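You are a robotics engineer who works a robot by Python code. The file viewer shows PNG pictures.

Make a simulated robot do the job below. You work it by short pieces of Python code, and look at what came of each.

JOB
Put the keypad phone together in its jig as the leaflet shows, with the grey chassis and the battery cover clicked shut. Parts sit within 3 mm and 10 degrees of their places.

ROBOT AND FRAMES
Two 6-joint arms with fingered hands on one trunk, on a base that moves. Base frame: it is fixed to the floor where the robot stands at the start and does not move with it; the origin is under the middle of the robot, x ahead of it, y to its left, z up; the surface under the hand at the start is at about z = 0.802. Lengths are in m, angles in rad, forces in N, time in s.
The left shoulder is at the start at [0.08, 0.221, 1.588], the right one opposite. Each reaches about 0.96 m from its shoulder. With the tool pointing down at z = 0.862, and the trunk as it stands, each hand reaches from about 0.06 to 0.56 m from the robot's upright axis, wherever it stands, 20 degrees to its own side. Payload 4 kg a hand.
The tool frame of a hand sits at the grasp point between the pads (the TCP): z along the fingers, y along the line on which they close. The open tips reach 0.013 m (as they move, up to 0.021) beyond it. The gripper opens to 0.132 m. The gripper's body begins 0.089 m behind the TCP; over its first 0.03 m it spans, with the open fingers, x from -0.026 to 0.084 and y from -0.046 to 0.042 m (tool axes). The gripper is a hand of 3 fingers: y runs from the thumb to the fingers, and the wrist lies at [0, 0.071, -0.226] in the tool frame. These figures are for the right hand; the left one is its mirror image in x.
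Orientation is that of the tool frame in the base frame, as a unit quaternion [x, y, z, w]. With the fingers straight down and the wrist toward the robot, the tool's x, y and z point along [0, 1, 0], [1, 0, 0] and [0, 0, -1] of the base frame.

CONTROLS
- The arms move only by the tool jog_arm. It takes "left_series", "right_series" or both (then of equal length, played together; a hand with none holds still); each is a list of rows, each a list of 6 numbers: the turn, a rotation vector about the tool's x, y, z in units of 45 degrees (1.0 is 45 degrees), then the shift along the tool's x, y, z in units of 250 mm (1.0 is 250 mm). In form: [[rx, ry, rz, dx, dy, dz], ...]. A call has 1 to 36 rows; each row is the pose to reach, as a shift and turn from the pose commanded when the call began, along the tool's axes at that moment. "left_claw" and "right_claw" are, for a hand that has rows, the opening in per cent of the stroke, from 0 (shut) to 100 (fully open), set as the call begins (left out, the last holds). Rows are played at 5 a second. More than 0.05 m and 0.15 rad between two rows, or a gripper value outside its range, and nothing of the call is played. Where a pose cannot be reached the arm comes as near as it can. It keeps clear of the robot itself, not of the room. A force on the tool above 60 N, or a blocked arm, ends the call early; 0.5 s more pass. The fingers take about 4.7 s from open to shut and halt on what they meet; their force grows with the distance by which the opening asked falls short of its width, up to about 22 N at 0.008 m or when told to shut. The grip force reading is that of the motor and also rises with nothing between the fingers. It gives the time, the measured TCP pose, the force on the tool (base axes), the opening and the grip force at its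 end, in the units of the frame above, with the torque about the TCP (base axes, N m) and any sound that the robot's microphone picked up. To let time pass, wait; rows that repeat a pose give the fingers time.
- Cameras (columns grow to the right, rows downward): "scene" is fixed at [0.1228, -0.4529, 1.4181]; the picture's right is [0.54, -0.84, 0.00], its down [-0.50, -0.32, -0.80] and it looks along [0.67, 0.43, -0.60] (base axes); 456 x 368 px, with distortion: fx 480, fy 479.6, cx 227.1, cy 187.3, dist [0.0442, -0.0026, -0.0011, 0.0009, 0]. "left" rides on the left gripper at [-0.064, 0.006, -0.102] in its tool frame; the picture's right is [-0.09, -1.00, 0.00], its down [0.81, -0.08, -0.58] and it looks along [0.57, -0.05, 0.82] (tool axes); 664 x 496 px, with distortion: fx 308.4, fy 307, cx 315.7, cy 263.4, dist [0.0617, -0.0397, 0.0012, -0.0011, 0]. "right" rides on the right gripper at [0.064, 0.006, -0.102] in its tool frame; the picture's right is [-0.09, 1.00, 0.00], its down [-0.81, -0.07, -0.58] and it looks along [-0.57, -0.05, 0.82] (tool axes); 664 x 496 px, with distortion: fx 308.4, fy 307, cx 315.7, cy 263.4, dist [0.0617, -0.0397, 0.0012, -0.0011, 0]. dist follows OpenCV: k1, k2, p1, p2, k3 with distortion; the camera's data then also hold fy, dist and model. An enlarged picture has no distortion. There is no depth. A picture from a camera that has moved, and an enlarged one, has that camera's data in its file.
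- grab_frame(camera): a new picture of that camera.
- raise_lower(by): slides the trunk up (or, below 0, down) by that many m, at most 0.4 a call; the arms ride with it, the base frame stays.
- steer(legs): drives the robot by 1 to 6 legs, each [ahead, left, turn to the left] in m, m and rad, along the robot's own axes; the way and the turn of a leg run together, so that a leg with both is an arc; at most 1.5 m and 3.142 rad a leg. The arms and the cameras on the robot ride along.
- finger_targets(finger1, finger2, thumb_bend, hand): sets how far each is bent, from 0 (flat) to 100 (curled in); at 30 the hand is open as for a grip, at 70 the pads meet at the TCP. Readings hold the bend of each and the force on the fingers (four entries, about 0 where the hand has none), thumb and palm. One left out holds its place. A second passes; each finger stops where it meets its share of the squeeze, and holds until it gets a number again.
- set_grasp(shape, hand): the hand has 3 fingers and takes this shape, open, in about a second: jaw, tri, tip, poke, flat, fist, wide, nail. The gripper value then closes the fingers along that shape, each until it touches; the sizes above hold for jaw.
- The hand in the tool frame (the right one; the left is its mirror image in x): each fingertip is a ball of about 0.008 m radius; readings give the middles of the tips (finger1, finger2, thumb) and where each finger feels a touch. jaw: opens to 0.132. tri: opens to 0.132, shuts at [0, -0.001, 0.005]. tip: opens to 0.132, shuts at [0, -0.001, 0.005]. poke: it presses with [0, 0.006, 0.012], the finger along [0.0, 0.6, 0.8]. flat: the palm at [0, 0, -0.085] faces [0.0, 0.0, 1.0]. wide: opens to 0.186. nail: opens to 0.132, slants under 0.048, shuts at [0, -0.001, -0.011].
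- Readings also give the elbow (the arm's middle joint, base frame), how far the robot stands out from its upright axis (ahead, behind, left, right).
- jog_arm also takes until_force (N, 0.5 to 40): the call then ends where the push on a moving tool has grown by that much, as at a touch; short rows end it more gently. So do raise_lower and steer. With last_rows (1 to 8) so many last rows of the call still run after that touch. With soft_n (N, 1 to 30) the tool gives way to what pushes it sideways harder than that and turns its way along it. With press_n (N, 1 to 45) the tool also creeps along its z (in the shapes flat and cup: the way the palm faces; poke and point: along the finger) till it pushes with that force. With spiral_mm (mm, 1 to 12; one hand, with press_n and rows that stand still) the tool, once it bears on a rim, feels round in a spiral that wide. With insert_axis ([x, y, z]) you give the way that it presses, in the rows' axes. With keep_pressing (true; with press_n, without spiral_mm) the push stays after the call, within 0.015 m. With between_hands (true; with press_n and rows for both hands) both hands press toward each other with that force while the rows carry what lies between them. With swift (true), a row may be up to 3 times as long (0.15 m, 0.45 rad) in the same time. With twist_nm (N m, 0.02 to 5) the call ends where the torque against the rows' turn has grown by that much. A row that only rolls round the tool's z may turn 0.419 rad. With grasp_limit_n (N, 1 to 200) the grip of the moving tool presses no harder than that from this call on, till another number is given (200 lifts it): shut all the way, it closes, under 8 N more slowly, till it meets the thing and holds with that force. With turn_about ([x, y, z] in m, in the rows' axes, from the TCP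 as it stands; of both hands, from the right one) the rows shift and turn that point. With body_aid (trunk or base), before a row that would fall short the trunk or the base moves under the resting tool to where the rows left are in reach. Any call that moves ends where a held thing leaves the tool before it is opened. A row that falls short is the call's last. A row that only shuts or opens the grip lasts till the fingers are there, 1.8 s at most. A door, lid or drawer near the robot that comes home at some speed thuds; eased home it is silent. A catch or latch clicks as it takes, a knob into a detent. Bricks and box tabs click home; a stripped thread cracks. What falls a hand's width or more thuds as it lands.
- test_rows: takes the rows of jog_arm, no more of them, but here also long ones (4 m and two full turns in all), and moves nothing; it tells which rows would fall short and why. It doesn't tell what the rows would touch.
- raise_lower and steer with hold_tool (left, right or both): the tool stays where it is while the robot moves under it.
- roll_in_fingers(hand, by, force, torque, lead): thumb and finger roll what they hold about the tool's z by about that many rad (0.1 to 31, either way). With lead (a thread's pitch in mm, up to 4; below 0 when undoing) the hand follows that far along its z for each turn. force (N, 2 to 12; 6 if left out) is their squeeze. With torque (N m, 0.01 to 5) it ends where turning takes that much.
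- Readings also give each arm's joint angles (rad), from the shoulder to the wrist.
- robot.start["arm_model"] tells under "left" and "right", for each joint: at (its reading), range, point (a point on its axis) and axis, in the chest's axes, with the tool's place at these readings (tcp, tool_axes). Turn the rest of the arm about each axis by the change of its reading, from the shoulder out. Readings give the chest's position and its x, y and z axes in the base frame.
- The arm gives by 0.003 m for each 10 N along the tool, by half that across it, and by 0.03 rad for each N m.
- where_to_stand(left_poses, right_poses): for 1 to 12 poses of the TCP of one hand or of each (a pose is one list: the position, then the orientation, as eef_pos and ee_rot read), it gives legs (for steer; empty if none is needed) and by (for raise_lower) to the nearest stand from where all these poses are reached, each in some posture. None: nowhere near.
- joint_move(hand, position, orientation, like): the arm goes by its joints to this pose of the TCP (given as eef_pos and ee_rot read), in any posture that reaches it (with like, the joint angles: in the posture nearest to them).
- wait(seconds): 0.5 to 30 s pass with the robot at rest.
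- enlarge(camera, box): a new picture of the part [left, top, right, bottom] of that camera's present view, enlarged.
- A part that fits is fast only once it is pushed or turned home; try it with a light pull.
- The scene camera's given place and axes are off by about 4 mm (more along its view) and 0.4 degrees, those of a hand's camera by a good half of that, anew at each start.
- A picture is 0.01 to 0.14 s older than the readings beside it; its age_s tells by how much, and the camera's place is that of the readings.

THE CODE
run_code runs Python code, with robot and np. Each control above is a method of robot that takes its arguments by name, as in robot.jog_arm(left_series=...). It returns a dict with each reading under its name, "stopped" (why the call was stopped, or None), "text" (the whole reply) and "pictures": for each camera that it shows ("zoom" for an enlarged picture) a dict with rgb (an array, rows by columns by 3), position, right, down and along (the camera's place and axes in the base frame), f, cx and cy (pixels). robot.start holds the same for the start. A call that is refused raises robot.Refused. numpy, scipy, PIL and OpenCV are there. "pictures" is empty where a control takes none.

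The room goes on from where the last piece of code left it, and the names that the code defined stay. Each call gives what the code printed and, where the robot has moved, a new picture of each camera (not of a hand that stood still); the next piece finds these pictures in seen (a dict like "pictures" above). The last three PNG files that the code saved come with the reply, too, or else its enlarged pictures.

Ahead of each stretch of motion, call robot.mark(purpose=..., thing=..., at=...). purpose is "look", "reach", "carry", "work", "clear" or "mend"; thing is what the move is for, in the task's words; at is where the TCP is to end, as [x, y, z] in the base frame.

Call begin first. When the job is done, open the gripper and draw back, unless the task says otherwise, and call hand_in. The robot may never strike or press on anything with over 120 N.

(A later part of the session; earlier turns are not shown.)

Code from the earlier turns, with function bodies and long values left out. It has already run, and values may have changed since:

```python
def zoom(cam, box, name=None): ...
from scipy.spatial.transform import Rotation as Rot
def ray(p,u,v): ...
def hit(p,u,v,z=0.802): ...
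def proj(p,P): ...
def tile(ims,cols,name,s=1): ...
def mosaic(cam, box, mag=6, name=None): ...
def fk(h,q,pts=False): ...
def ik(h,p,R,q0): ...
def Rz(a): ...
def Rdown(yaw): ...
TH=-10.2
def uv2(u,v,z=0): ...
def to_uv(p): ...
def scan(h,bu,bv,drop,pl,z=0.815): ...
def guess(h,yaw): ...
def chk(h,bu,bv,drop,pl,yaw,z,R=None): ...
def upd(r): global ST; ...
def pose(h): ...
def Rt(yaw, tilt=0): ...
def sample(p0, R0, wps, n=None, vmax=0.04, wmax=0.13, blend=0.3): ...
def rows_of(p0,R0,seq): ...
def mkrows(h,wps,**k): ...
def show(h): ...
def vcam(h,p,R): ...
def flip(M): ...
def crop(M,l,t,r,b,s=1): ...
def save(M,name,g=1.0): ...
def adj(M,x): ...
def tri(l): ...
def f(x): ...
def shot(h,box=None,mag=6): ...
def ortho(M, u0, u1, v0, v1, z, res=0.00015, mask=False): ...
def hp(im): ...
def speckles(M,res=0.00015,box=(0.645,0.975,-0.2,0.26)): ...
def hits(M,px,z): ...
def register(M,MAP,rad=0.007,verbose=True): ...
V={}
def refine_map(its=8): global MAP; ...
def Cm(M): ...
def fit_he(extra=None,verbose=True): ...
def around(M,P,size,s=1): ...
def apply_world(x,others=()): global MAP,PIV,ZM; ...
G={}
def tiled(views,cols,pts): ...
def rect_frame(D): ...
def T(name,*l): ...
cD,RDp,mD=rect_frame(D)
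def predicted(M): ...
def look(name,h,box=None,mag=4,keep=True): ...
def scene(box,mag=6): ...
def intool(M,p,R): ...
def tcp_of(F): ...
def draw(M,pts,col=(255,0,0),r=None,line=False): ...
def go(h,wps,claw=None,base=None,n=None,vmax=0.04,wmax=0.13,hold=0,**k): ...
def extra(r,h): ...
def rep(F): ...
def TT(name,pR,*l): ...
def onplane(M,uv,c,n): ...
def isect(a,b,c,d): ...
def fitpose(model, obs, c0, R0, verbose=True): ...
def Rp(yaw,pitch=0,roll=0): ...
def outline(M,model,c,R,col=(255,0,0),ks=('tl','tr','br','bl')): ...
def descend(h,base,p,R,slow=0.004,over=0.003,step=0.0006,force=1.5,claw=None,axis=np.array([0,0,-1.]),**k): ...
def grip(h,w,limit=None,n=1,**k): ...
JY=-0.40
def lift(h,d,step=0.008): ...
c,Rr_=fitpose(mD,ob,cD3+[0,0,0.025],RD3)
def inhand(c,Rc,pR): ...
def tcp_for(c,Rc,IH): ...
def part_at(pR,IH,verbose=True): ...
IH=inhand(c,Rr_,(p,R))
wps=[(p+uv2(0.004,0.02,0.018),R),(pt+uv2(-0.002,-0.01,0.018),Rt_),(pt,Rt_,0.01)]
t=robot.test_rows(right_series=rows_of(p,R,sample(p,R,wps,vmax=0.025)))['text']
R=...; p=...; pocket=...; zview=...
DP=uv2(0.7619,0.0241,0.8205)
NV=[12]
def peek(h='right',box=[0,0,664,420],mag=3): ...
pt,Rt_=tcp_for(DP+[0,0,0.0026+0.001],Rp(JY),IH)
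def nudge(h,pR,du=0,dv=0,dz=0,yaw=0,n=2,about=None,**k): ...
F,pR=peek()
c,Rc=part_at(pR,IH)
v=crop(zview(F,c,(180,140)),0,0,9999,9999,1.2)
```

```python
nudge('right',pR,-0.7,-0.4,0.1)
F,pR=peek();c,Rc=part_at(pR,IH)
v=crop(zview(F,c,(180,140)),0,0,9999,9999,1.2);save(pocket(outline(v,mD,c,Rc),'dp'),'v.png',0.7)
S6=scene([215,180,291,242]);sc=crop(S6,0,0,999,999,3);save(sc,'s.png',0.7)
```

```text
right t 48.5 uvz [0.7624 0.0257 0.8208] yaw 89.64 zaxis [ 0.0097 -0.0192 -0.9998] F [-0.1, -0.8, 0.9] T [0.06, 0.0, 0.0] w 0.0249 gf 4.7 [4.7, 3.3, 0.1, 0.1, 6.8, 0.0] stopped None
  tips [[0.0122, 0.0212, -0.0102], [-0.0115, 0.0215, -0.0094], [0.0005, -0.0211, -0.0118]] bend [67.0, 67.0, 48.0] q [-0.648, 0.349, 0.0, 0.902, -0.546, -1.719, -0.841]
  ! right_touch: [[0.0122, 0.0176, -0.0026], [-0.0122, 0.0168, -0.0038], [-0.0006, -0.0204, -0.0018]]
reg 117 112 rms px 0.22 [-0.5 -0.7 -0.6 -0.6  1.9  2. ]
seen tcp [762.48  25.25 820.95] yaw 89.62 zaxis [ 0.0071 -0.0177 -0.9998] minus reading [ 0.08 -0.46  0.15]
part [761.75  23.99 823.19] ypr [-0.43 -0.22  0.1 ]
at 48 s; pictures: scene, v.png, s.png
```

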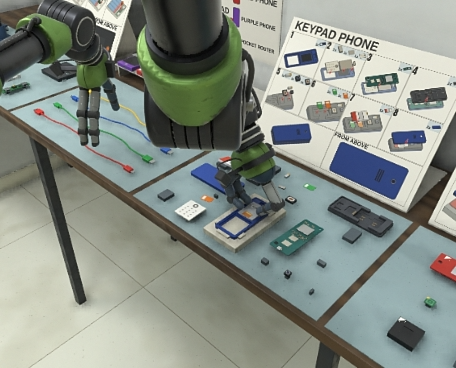

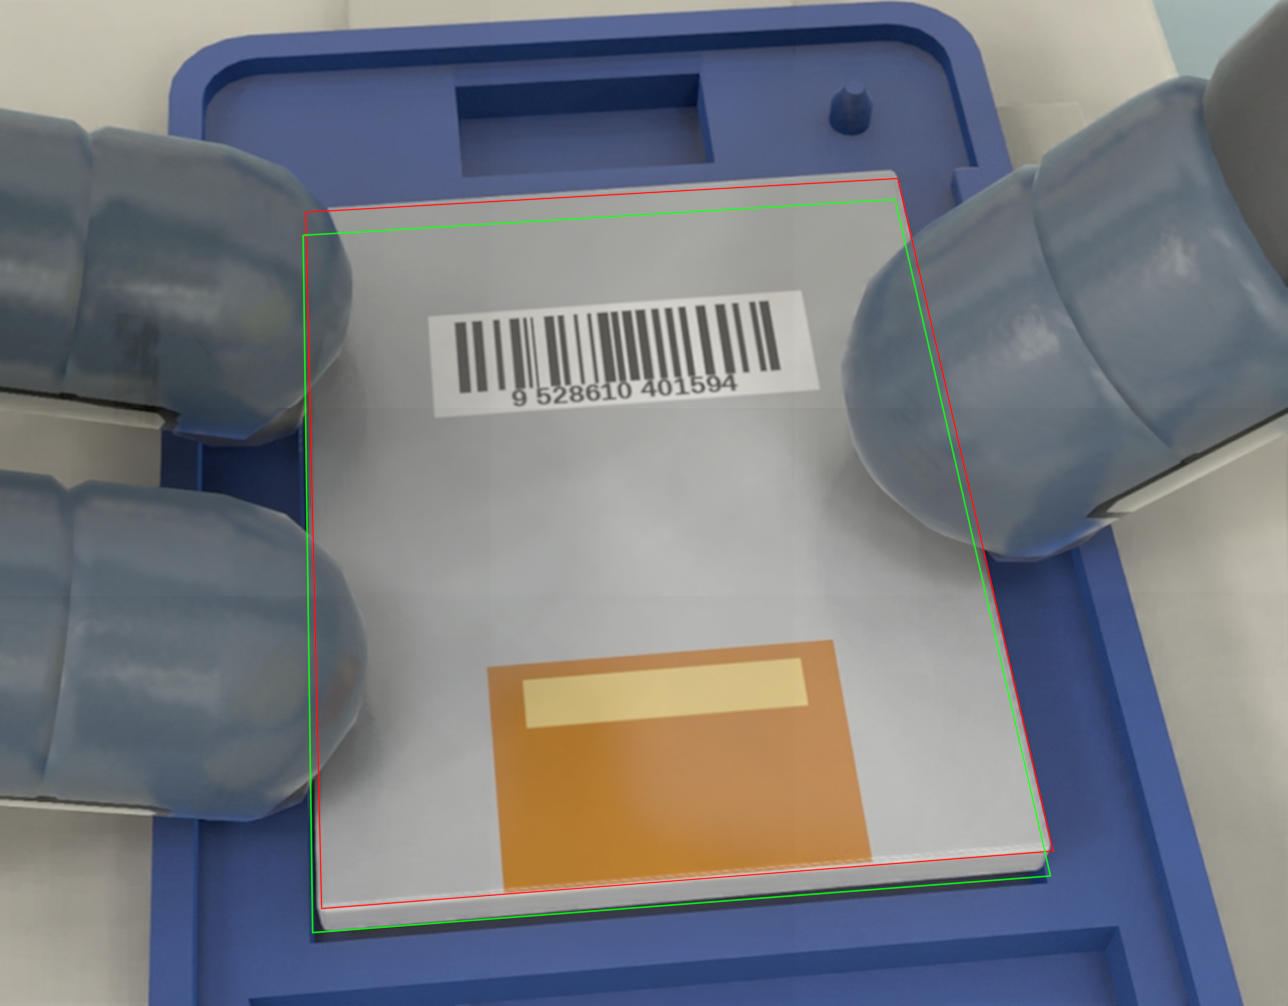

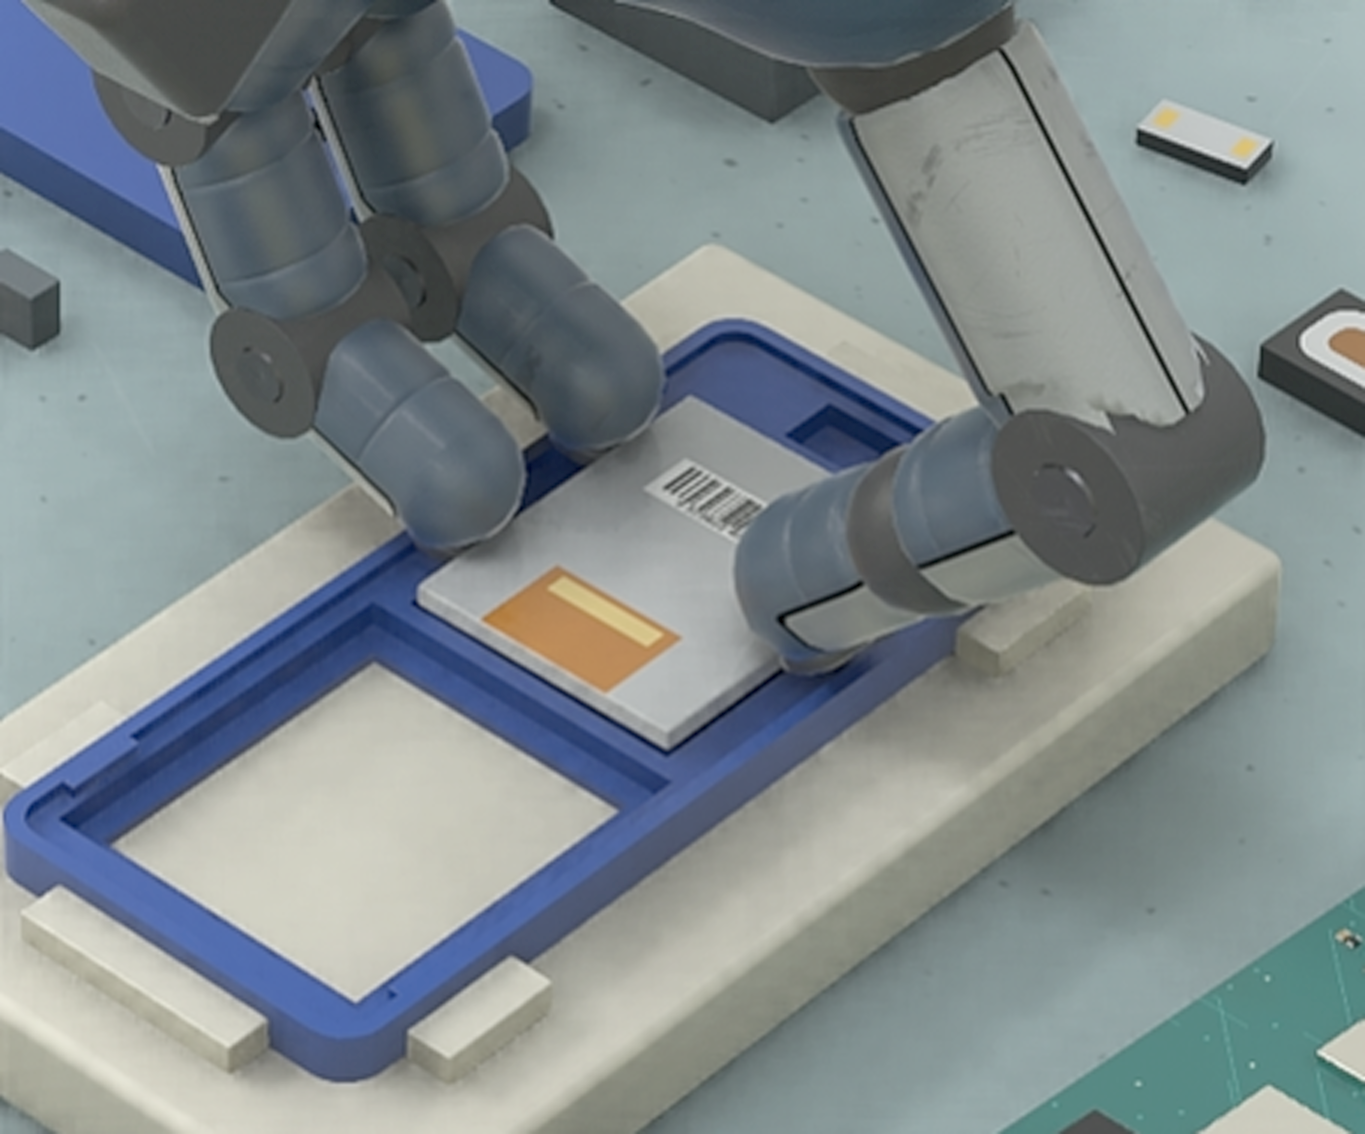

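```python
robot.mark(purpose='clear',thing='display',at=(pR[0]+[0,0,0.03]).tolist())
grip('right',0.0295,n=3)
F,pR=peek()
v=crop(zview(F,c,(180,140)),0,0,9999,9999,1.2);save(pocket(v,'dp'),'v.png',0.7)
S6=scene([215,180,291,242]);sc=crop(S6,0,0,999,999,3);save(sc,'s.png',0.7)
```

```text
right t 49.9 uvz [0.7626 0.0245 0.8194] yaw 89.64 zaxis [ 0.0097 -0.0192 -0.9998] F [-0.9, -1.1, 2.5] T [0.09, 0.03, -0.01] w 0.0288 gf 0.1 [1.6, 1.2, 0.0, 0.0, 0.0, 0.0] stopped None
  tips [[0.0123, 0.0226, -0.0102], [-0.0119, 0.0235, -0.0109], [-0.0002, -0.0229, -0.0121]] bend [66.0, 66.0, 48.0] q [-0.648, 0.347, 0.0, 0.904, -0.548, -1.719, -0.841]
  ! left_mean force: [0.11, 0.05, -0.04]
  ! right_mean force: [-0.12, -0.89, 2.02]
  ! right_touch: [[0.0121, 0.0239, -0.0028], [-0.0107, 0.0237, -0.0016], -]
reg 119 112 rms px 0.15 [-1.7 -0.2  0.3 -0.1 -1.4  2. ]
seen tcp [762.23  24.39 820.85] yaw 89.65 zaxis [ 0.0073 -0.017  -0.9998] minus reading [-0.38 -0.15  1.45]
at 50 s; pictures: scene, right, v.png, s.png
```

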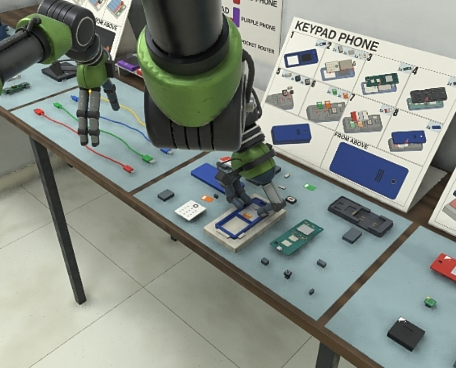

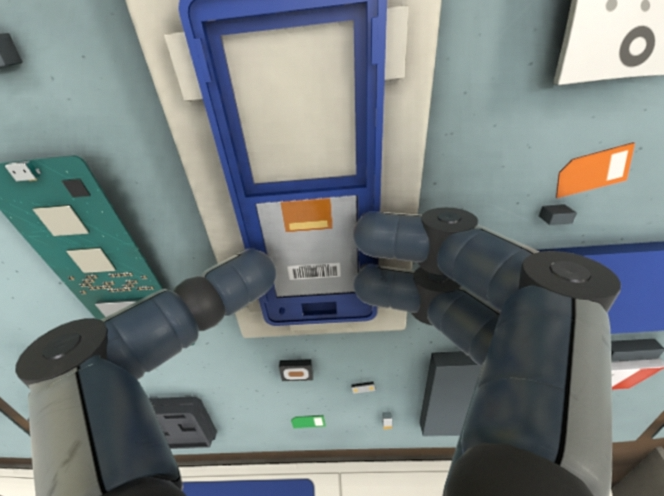

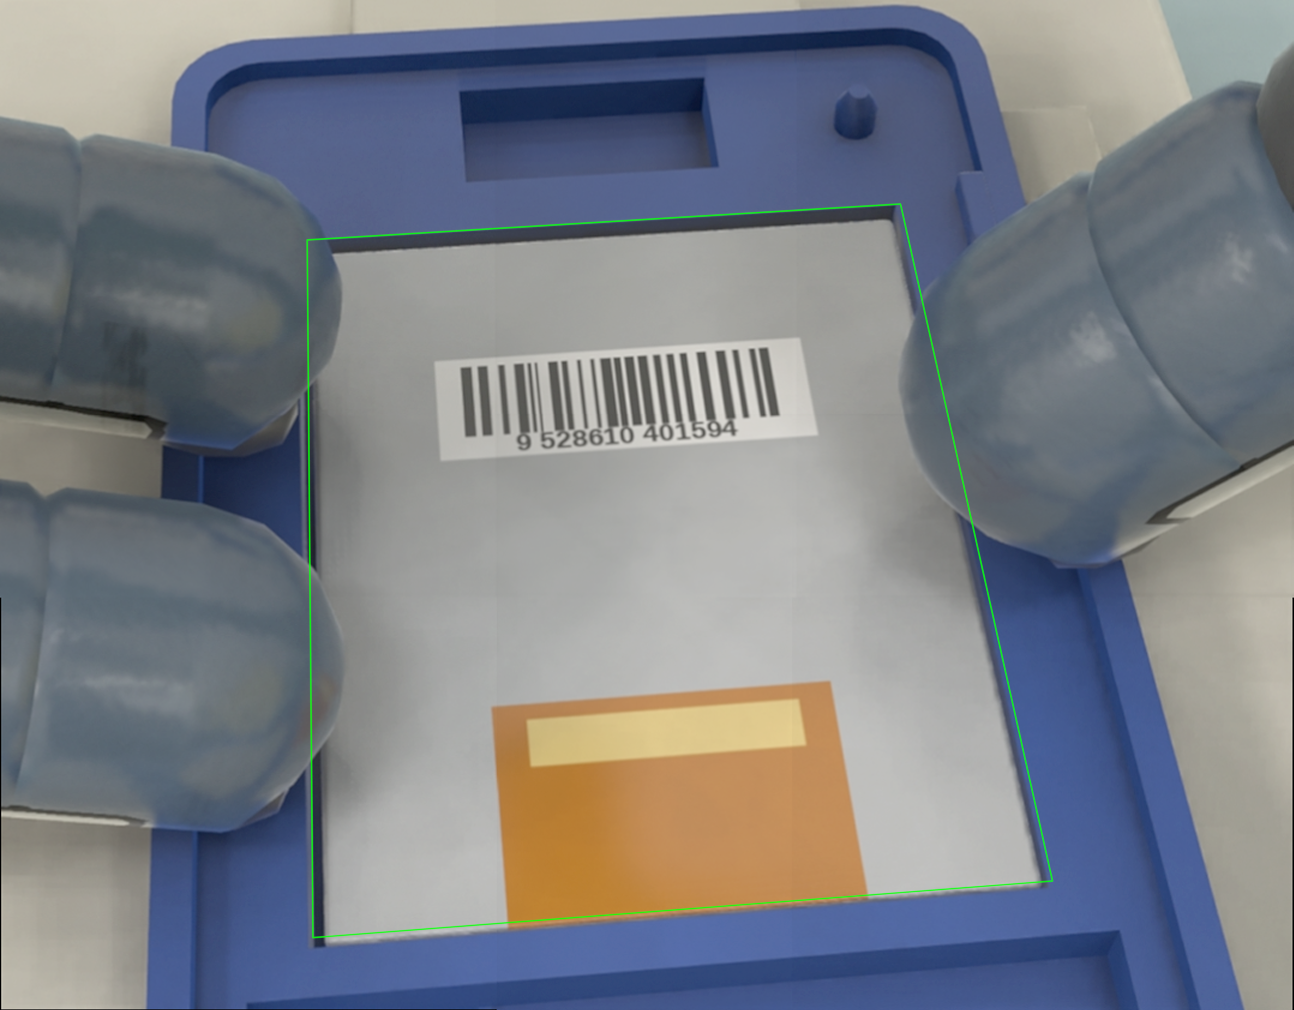

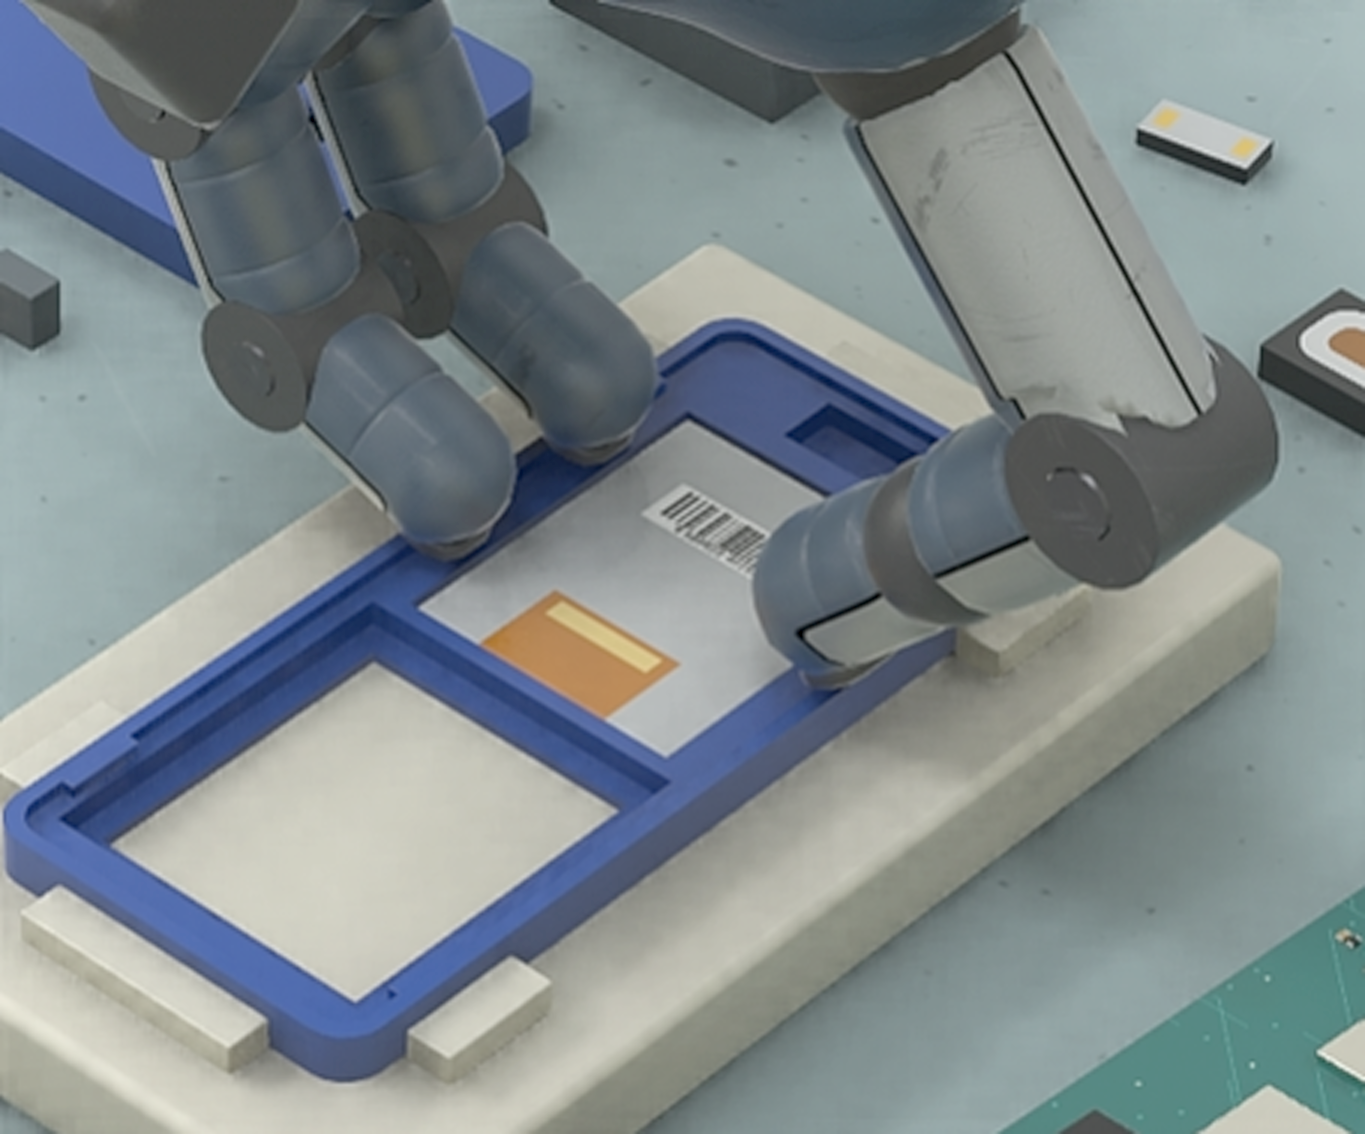

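```python
Pk=uv2(0.6875,0.123,0.814)
Lk=look('Lk','left',[130,270,430,496],6,keep=False)
Sk=scene([160,180,236,242])
kv=[around(V['R1'],Pk,(620,480),1.4),around(Lk,Pk,(400,310),2.17),around(Sk,Pk,(220,170),3.95),around(V['Lf1'],Pk,(340,263),2.55)]
tile([(255*(d['rgb']/255.)**0.8).astype(np.uint8) for d in kv],2,'k.png');print([d['rgb'].shape for d in kv])
```

```text
reg 248 242 rms px 0.17 [-0.9 -1.3  0.1  0.6 -1.   0.7]
[(672, 868, 3), (673, 868, 3), (672, 869, 3), (671, 867, 3)]
at 50 s; pictures: k.png
```

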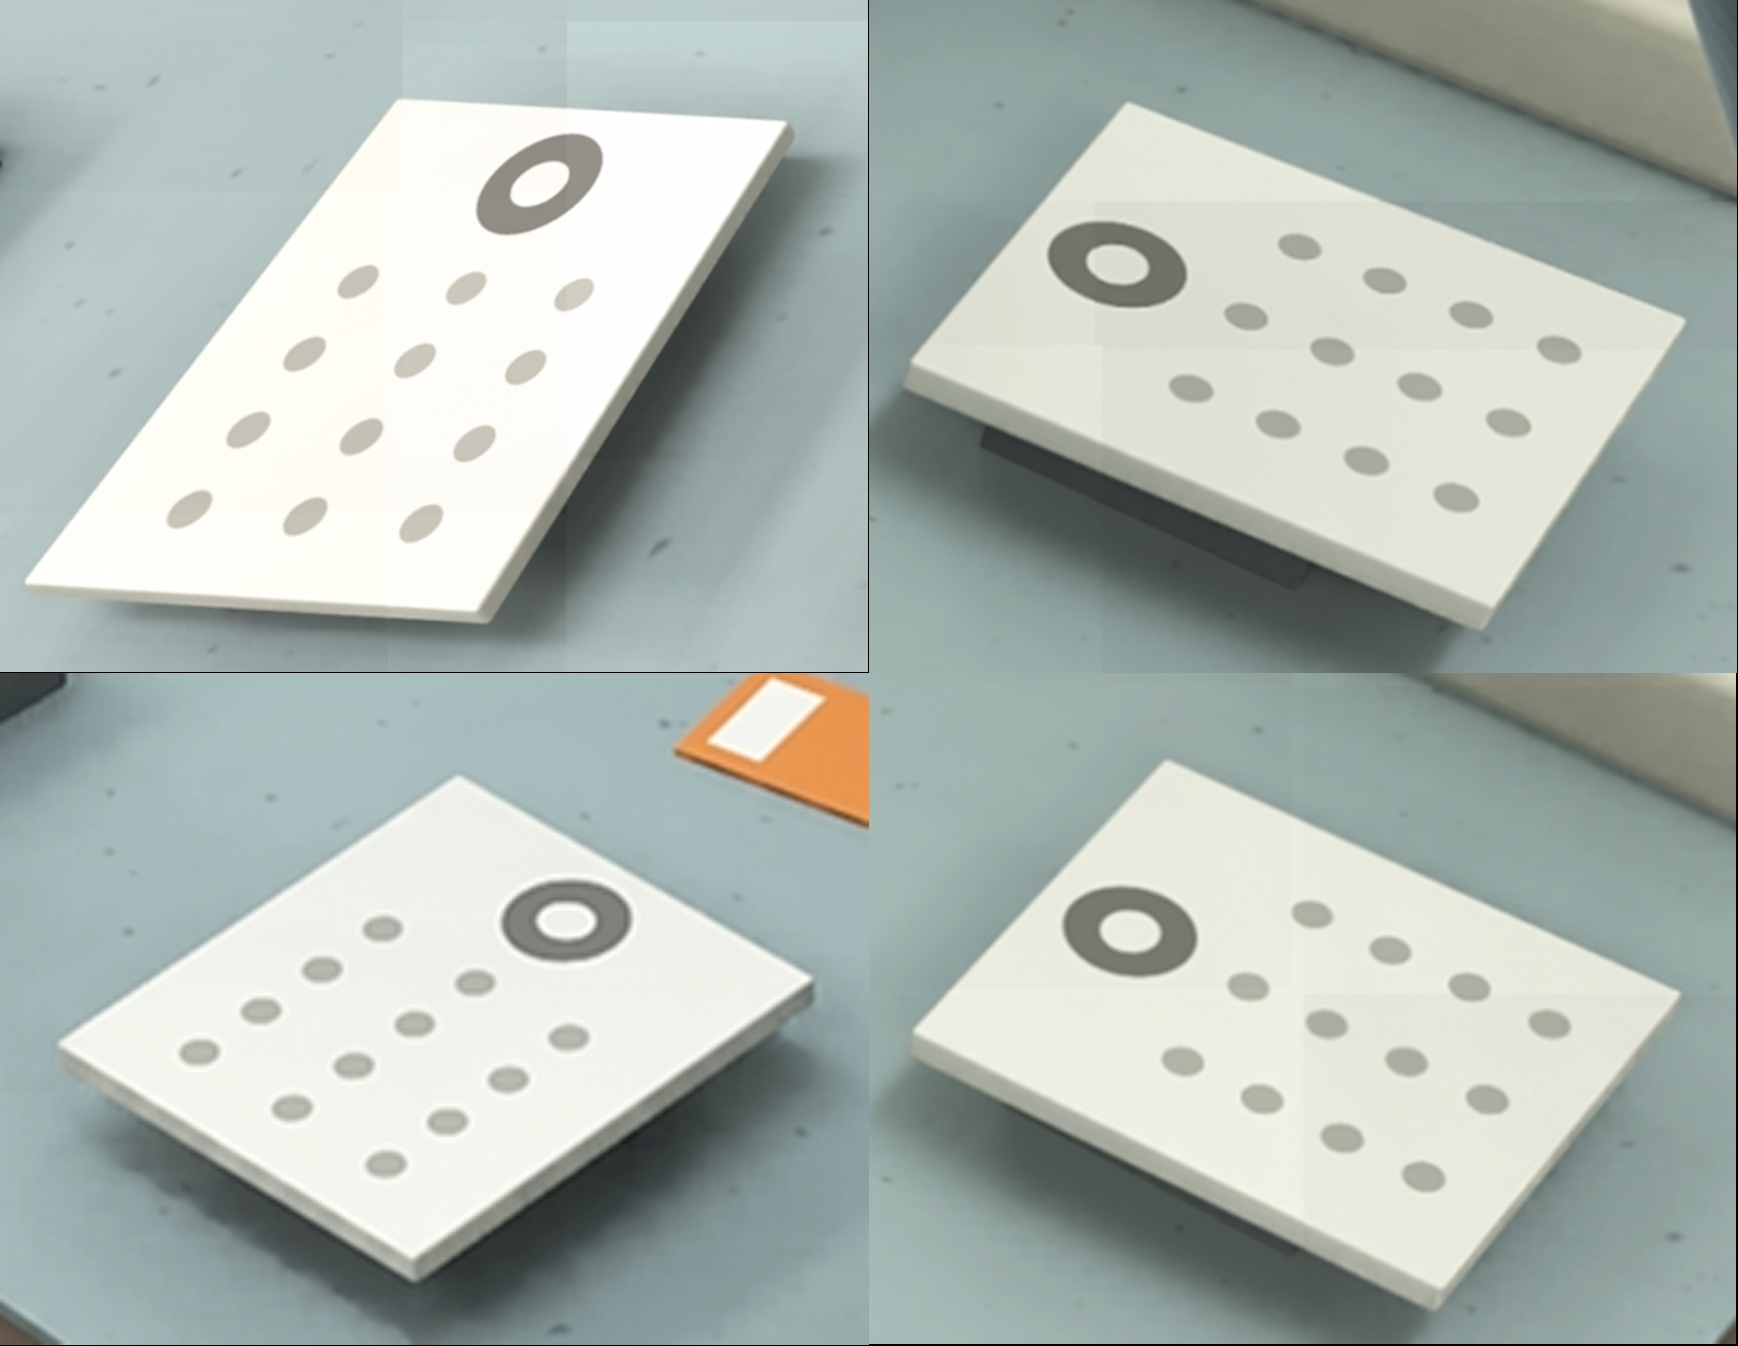

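```python
K={}
for n,l in {'tl':[(398,98),(911,360),(457,773),(914,1028)],'tr':[(790,121),(1128,100),(815,979),(1168,758)],'bl':[(23,583),(1493,608),(57,1044),(1442,1289)],'br':[(481,611),(1688,320),(415,1260),(1682,993)],
'ring':[(540,184),(1117,264),(566,920),(1130,931)],'d00':[(358,282),(1191,388),(382,928),(1183,1061)],'d02':[(574,295),(1299,246),(569,1037),(1312,914)],'d30':[(189,509),(1456,497),(199,1052),(1424,1176)],'d32':[(421,523),(1559,349),(386,1164),(1550,1024)],
'd01':[(466,288),(1246,316),(475,983),(1248,986)],'d31':[(305,516),(1508,422),(292,1108),(1487,1099)]}.items(): K[n]=T(n,*tiled(kv,2,l))
cK,RK,mK=rect_frame(K)
T('bottom bl',*tiled(kv,2,[(1483,631),(62,1066),(1436,1312)]));T('bottom br',*tiled(kv,2,[(488,624),(415,1284)]))
print({k:(x*1000).round(2).tolist() for k,x in mK.items()})
yk=Rot.from_matrix(Rz(-TH)@RK).as_euler('ZYX',degrees=True)[0]
Rg=Rp(yk,0,-1)@Rdown(90);pg=cK-Rg@np.array([0,-0.0013,-0.0028])
p,R=pR
wps=[(p+[0,0,0.018],R,0.012),(pg+[0,0,0.028]+uv2(0.01,-0.012),Rg),(pg+[0,0,0.012],Rg,0.012)]
print(robot.test_rows(right_series=rows_of(p,R,sample(p,R,wps+[(pg,Rg)],vmax=0.03)))['text'])
```

```text
tl [710.77 145.05 814.12] res [1.3, 1.0, 1.4, 1.0] 
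tr [712.33 103.22 813.95] res [1.1, 0.2, 0.8, 0.6] 
bl [663.2  143.32 813.81] res [0.5, 0.5, 0.5, 0.5] 
br [664.71 101.47 813.77] res [1.9, 1.1, 1.3, 0.3] 
ring [703.32 123.93 814.07] res [0.8, 0.3, 0.8, 0.2] 
d00 [691.93 134.43 814.09] res [0.7, 0.1, 0.7, 0.0] 
d02 [692.77 112.64 814.08] res [0.9, 0.7, 0.4, 0.2] 
d30 [670.39 133.63 814.09] res [0.3, 0.2, 0.4, 0.1] 
d32 [671.19 111.85 814.07] res [0.4, 0.4, 0.2, 0.5] 
d01 [692.36 123.52 814.08] res [0.2, 0.1, 0.5, 0.6] 
d31 [670.81 122.75 814.05] res [0.1, 0.4, 0.5, 0.4] 
centre [687.7519 123.2654 813.9105] L,W 47.63 41.87 ypr [ 2.1  -0.29  0.14]
bottom bl [663.18 143.11 811.37] res [1.7, 2.5, 1.9] 
bottom br [664.8  101.85 811.05] res [0.3, 0.3] 
{'tl': [23.8, 20.92, 0.03], 'tr': [23.83, -20.93, -0.03], 'bl': [-23.8, 20.94, -0.03], 'br': [-23.82, -20.94, 0.03], 'ring': [15.59, 0.1, 0.08], 'd00': [4.59, 11.0, 0.12], 'd02': [4.63, -10.8, 0.17], 'd30': [-16.97, 10.99, 0.24], 'd32': [-16.97, -10.8, 0.27], 'd01': [4.62, 0.09, 0.14], 'd31': [-16.95, 0.1, 0.23]}
every row is in reach
right fingertips at the last pose, as now bent (base frame): [[0.691, 0.026, 0.819], [0.715, 0.022, 0.819], [0.696, -0.021, 0.822]]
at 50 s; pictures: scene
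```

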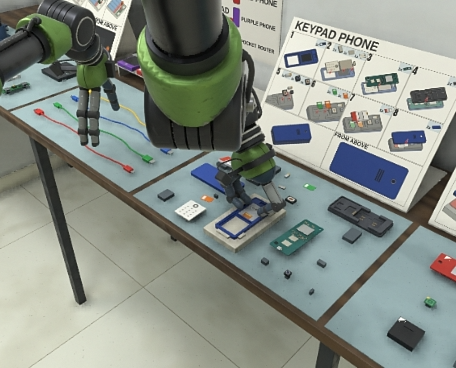

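```python
RK=Rp(2.1);cK=cK.copy();cK[2]=0.8140;mK={k:RK.T@(x-cK) for k,x in K.items()}
for k in('tl','tr','bl','br'):mK[k][2]=-0.0001
Rg=Rp(2.1,0,-1)@Rdown(90);pg=cK-Rg@np.array([0,-0.0013,-0.0025])
robot.mark(purpose='reach',thing='keypad',at=pg.tolist())
go('right',wps,base=pR,vmax=0.03,claw=0.039)
F,pR=peek()
v=around(F,cK,(900,700),1.3);save(outline(v,mK,cK,RK),'v.png')
print(to_uv(pg)*1000)
```

```text
right t 52.4 uvz [0.689  0.1238 0.8192] yaw 91.94 zaxis [ 0.0023 -0.0219 -0.9998] F [0.5, -0.9, -0.8] T [-0.01, 0.0, 0.01] w 0.0392 gf 0.0 [0.0, 0.0, 0.0, 0.0, 0.0, 0.0] stopped None
  tips [[0.0126, 0.0272, -0.0109], [-0.0123, 0.028, -0.0115], [0.0005, -0.0278, -0.0115]] bend [62.0, 62.0, 48.0] q [-0.904, 0.429, 0.0, 0.773, -0.438, -1.78, -0.642]
reg 60 51 rms px 0.21 [-0.8 -1.7  0.2 -0.4 -1.6  3.2]
seen tcp [688.62 123.85 820.38] yaw 92.04 zaxis [ 0.0009 -0.0236 -0.9997] minus reading [-0.35  0.08  1.18]
[687.7059 124.5207 811.4777]
at 52 s; pictures: scene, right, v.png
```

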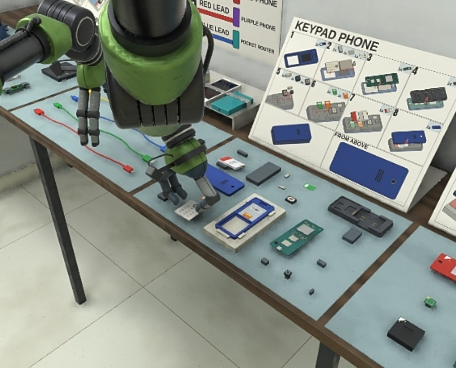

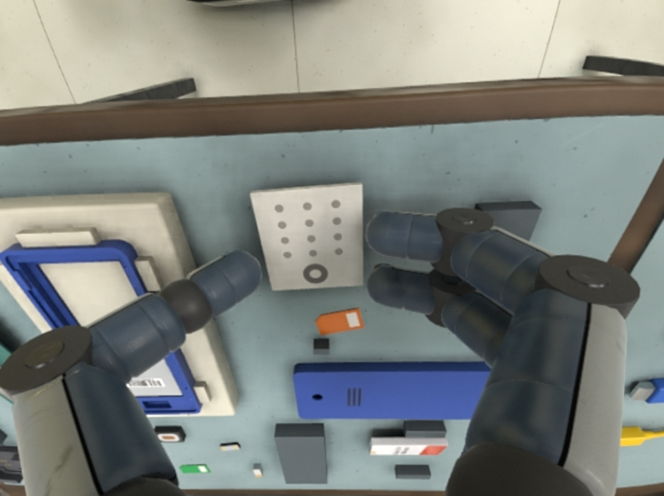

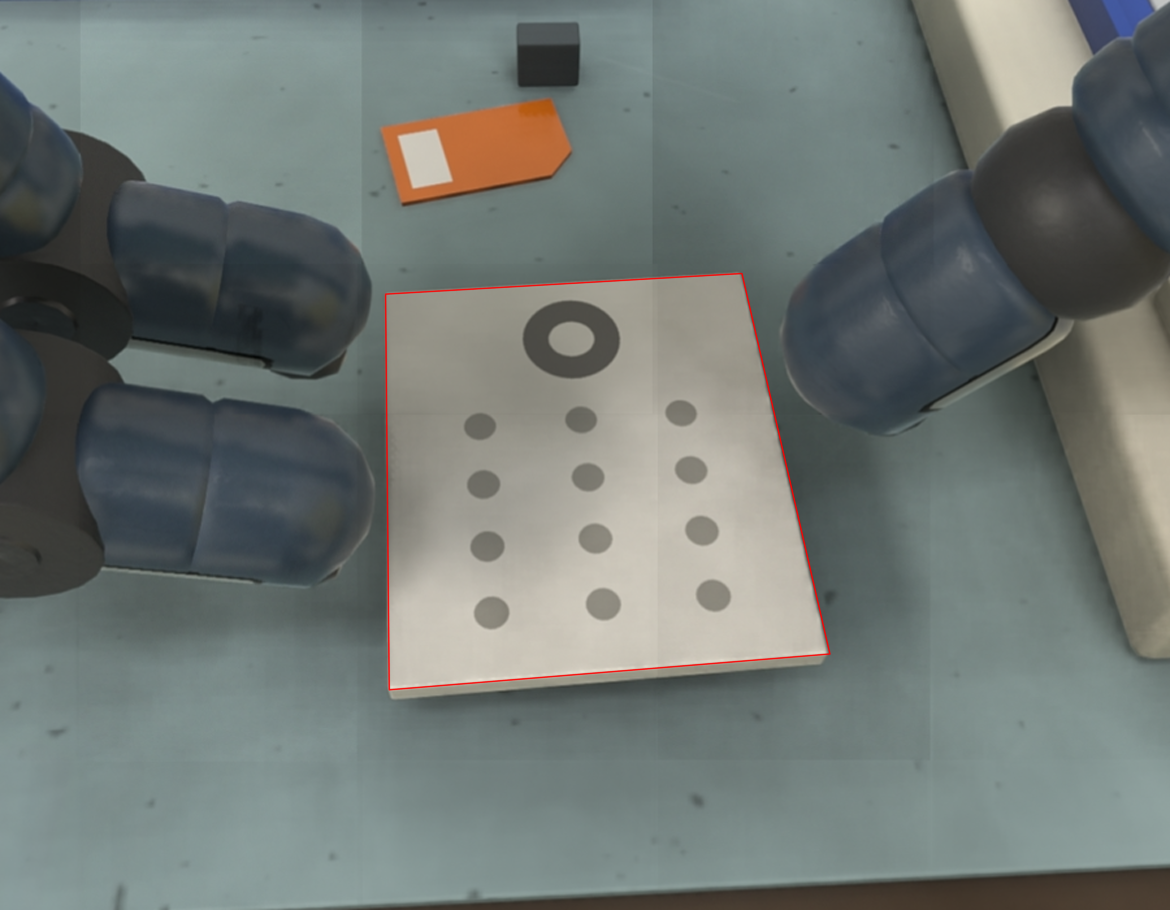

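```python
pg[2]=0.8113
go('right',[(pg,Rg)],base=pR,n=4)
F,pR=peek()
e=to_uv(pR[0]-pg)*1000;print('err',e)
if abs(e[2])<0.5 and abs(e[1])<1.2:
    grip('right',0.0,5,n=7)
    F,pR=peek()
v=around(F,cK,(900,700),1.3);save(outline(v,mK,cK,RK),'v.png')
```

```text
right t 53.6 uvz [0.6877 0.1255 0.8117] yaw 91.94 zaxis [ 0.0023 -0.0219 -0.9998] F [-0.6, -0.2, 0.4] T [0.0, 0.0, 0.01] w 0.0392 gf 0.2 [0.0, 0.1, 0.0, 0.0, 0.0, 0.0] stopped None
  tips [[0.0126, 0.0272, -0.0109], [-0.0123, 0.028, -0.0115], [0.0005, -0.0278, -0.0115]] bend [62.0, 62.0, 48.0] q [-0.906, 0.449, 0.0, 0.714, -0.433, -1.745, -0.623]
reg 57 48 rms px 0.31 [-1.6 -1.4  0.3 -0.4 -0.6  1.9]
seen tcp [687.52 124.54 812.43] yaw 92.01 zaxis [ 0.0008 -0.0235 -0.9997] minus reading [-0.13 -0.92  0.73]
err [-0.1824  0.0193  1.133 ]
at 54 s; pictures: scene, right, v.png
```

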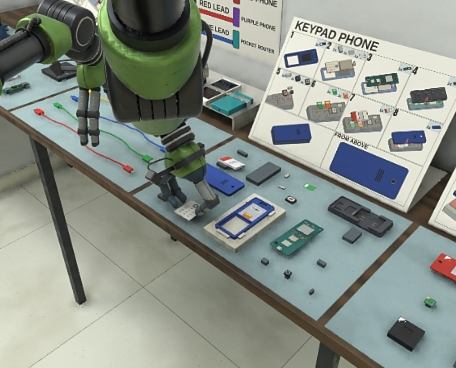

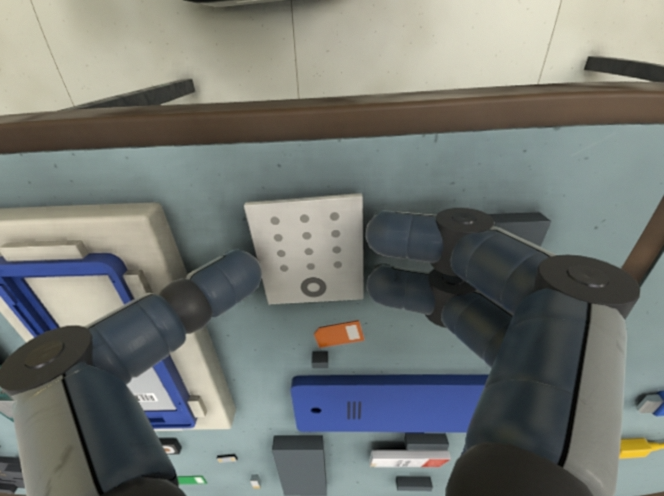

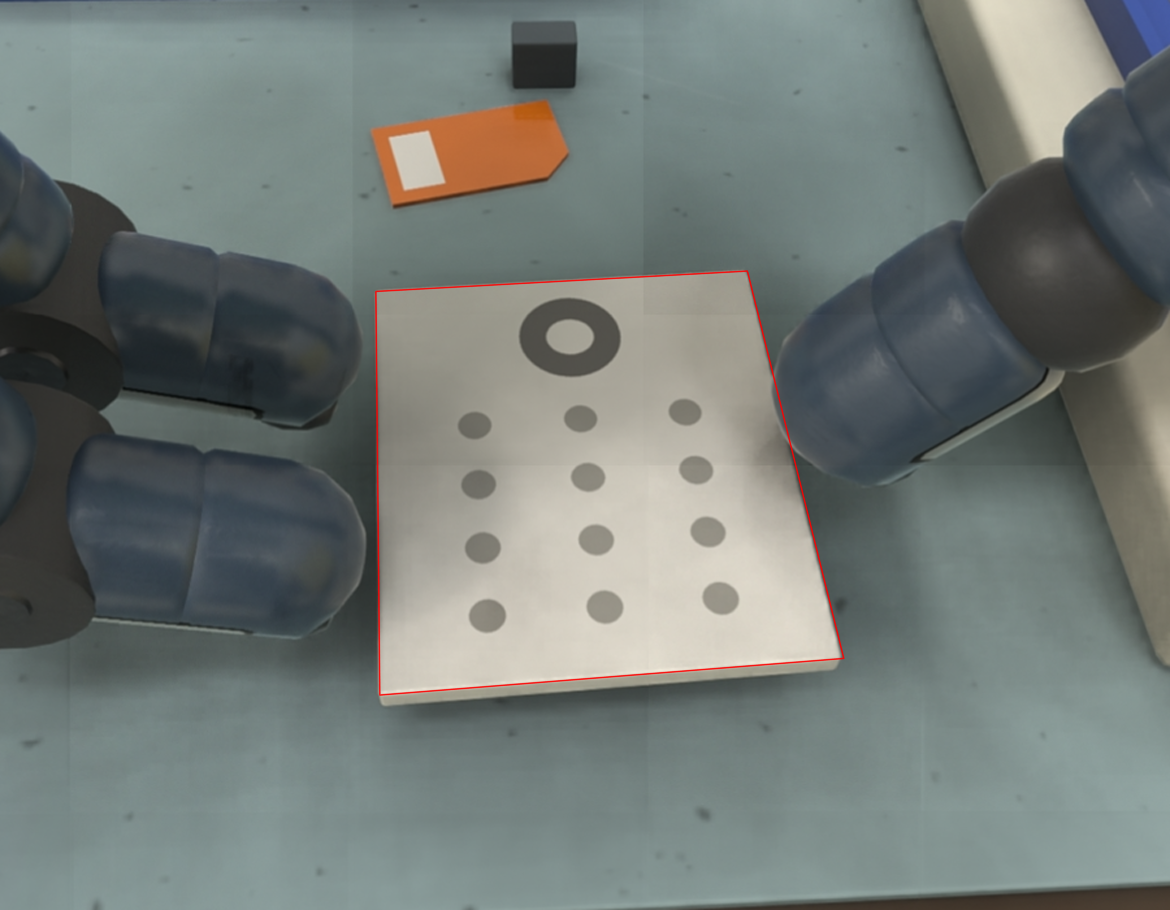

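```python
nudge('right',pR,0,0,-1.15,n=1)
grip('right',0.0,5,n=6)
F,pR=peek()
v=around(F,cK,(900,700),1.3);save(outline(v,mK,cK,RK),'v.png')
```

```text
right t 54.2 uvz [0.6876 0.1259 0.8105] yaw 91.94 zaxis [ 0.0005 -0.0241 -0.9997] F [0.6, -0.2, 0.0] T [-0.03, -0.01, -0.02] w 0.0392 gf 0.0 [0.1, 0.0, 0.0, 0.1, 0.0, 0.0] stopped None
  tips [[0.0126, 0.0272, -0.0109], [-0.0123, 0.028, -0.0115], [0.0005, -0.0278, -0.0115]] bend [62.0, 62.0, 48.0] q [-0.906, 0.454, 0.0, 0.702, -0.433, -1.738, -0.62]
right t 56.2 uvz [0.6877 0.1261 0.8107] yaw 91.94 zaxis [ 0.0005 -0.0241 -0.9997] F [-0.5, -0.1, 1.0] T [-0.01, 0.01, 0.0] w 0.0305 gf 4.8 [2.4, 2.3, 0.0, 0.0, 5.1, 0.0] stopped None
  tips [[0.0125, 0.0223, -0.0113], [-0.0117, 0.0233, -0.0112], [-0.0001, -0.0242, -0.0124]] bend [65.0, 65.0, 48.0] q [-0.906, 0.454, 0.0, 0.702, -0.433, -1.738, -0.62]
  ! left_mean force: [-0.03, -0.15, -0.19]
  ! right_mean force: [-0.04, -0.22, 0.73]
  ! right_touch: [[0.0106, 0.0189, -0.0034], [-0.0116, 0.0184, -0.0025], [0.0012, -0.0228, -0.0019]]
reg 52 47 rms px 0.26 [-1.5 -2.   0.1 -1.1 -0.7  1.1]
seen tcp [687.7  124.7  811.32] yaw 92.02 zaxis [ 0.0011 -0.024  -0.9997] minus reading [-0.04 -1.38  0.62]
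at 56 s; pictures: scene, right, v.png
```

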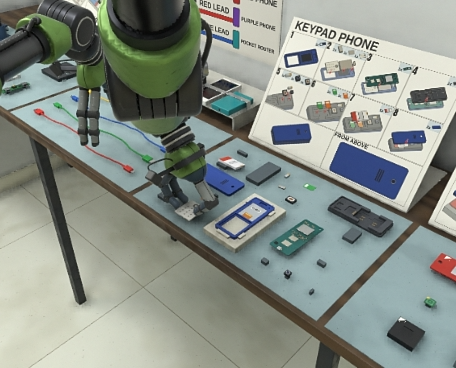

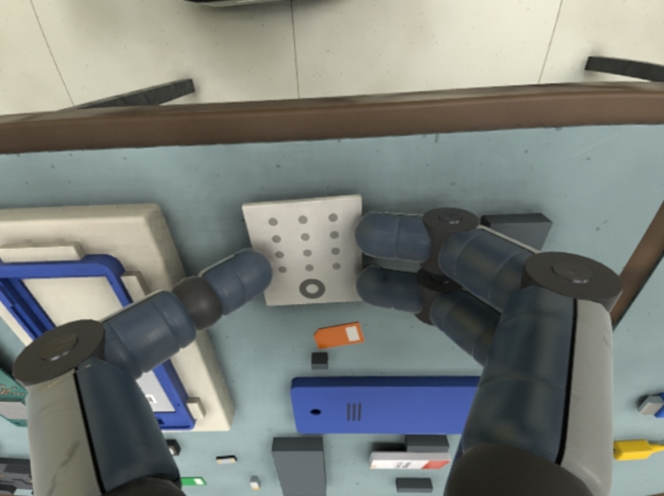

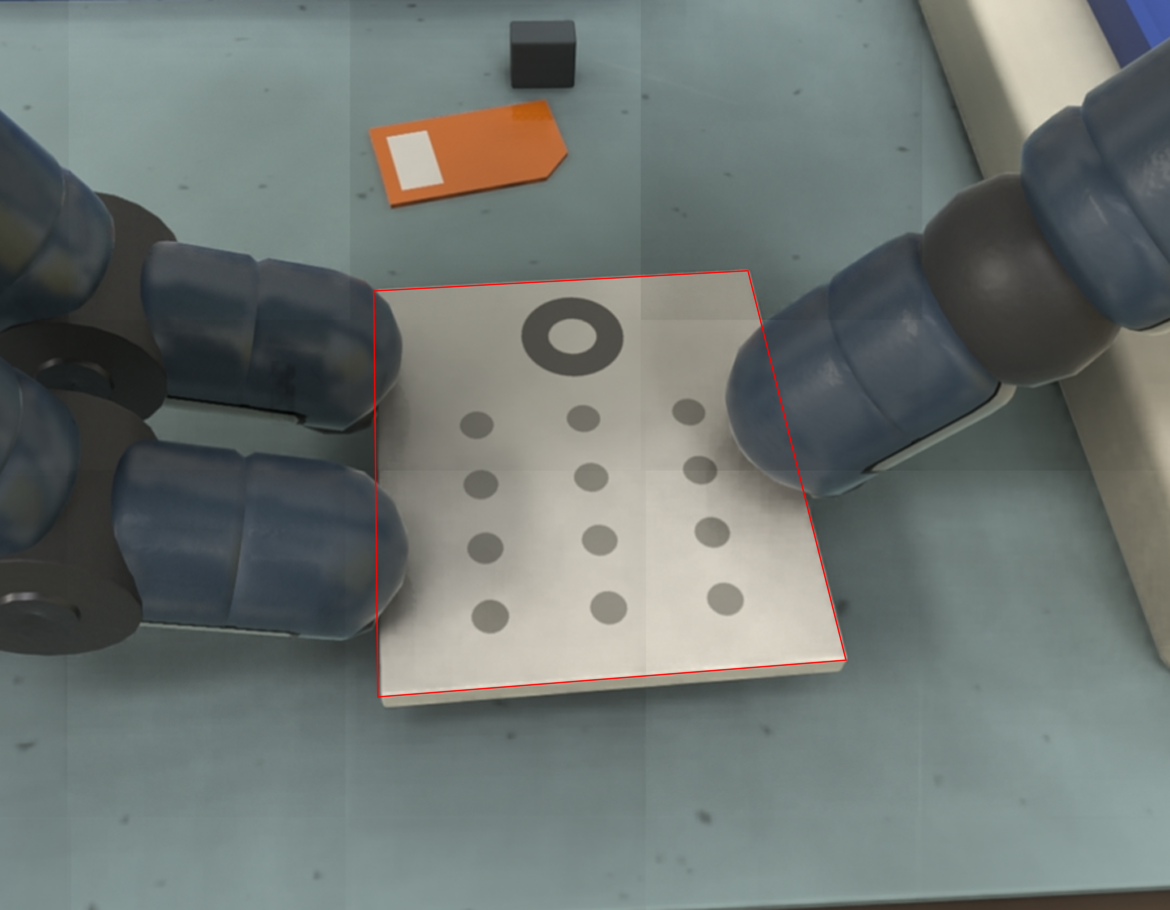

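```python
IH=inhand(cK+uv2(0,-0.0003,-0.0003),Rp(2.1,0,0),pR)
KP=uv2(0.71205,0.02445,0.8205)
pt,Rt_=tcp_for(KP+[0,0,0.0026+0.0055],Rp(JY),IH)
robot.mark(purpose='carry',thing='keypad',at=(pt-[0,0,0.003]).tolist())
p,R=pR
go('right',[(p+[0,0,0.027],R,0.008),(pt+[0,0,0.012],Rt_),(pt,Rt_,0.005)],base=pR,vmax=0.022)
F,pR=peek();c,Rc=part_at(pR,IH)
v=crop(zview(F,c,(190,170)),0,0,9999,9999,1.2);save(pocket(outline(v,mK,c,Rc),'kp'),'v.png',0.7)
S6=scene([195,190,271,252]);sc=crop(S6,0,0,999,999,3);save(outline(sc,mK,c,Rc),'s.png',0.7)
```

```text
right t 59.6 uvz [0.713  0.027  0.8245] yaw 89.65 zaxis [-0.0046 -0.0165 -0.9999] F [0.4, -0.8, 0.0] T [0.01, 0.02, 0.0] w 0.0305 gf 5.2 [2.1, 2.2, 0.1, 0.1, 4.6, 0.0] stopped None
  tips [[0.0125, 0.0223, -0.0113], [-0.0117, 0.0233, -0.0112], [-0.0001, -0.0242, -0.0124]] bend [65.0, 65.0, 48.0] q [-0.717, 0.218, 0.0, 1.105, -0.518, -1.819, -0.827]
  ! right_touch: [[0.0116, 0.0187, -0.0024], [-0.0117, 0.0188, -0.0032], [0.001, -0.0229, -0.0021]]
reg 125 108 rms px 0.21 [-0.2 -0.5  0.5 -1.   0.6  2.2]
seen tcp [712.16  26.18 825.26] yaw 89.81 zaxis [-0.0022 -0.0163 -0.9999] minus reading [-0.83 -0.8   0.76]
part [712.14  24.42 827.63] ypr [-0.12  0.14  0.44]
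at 60 s; pictures: scene, right, v.png, s.png
```

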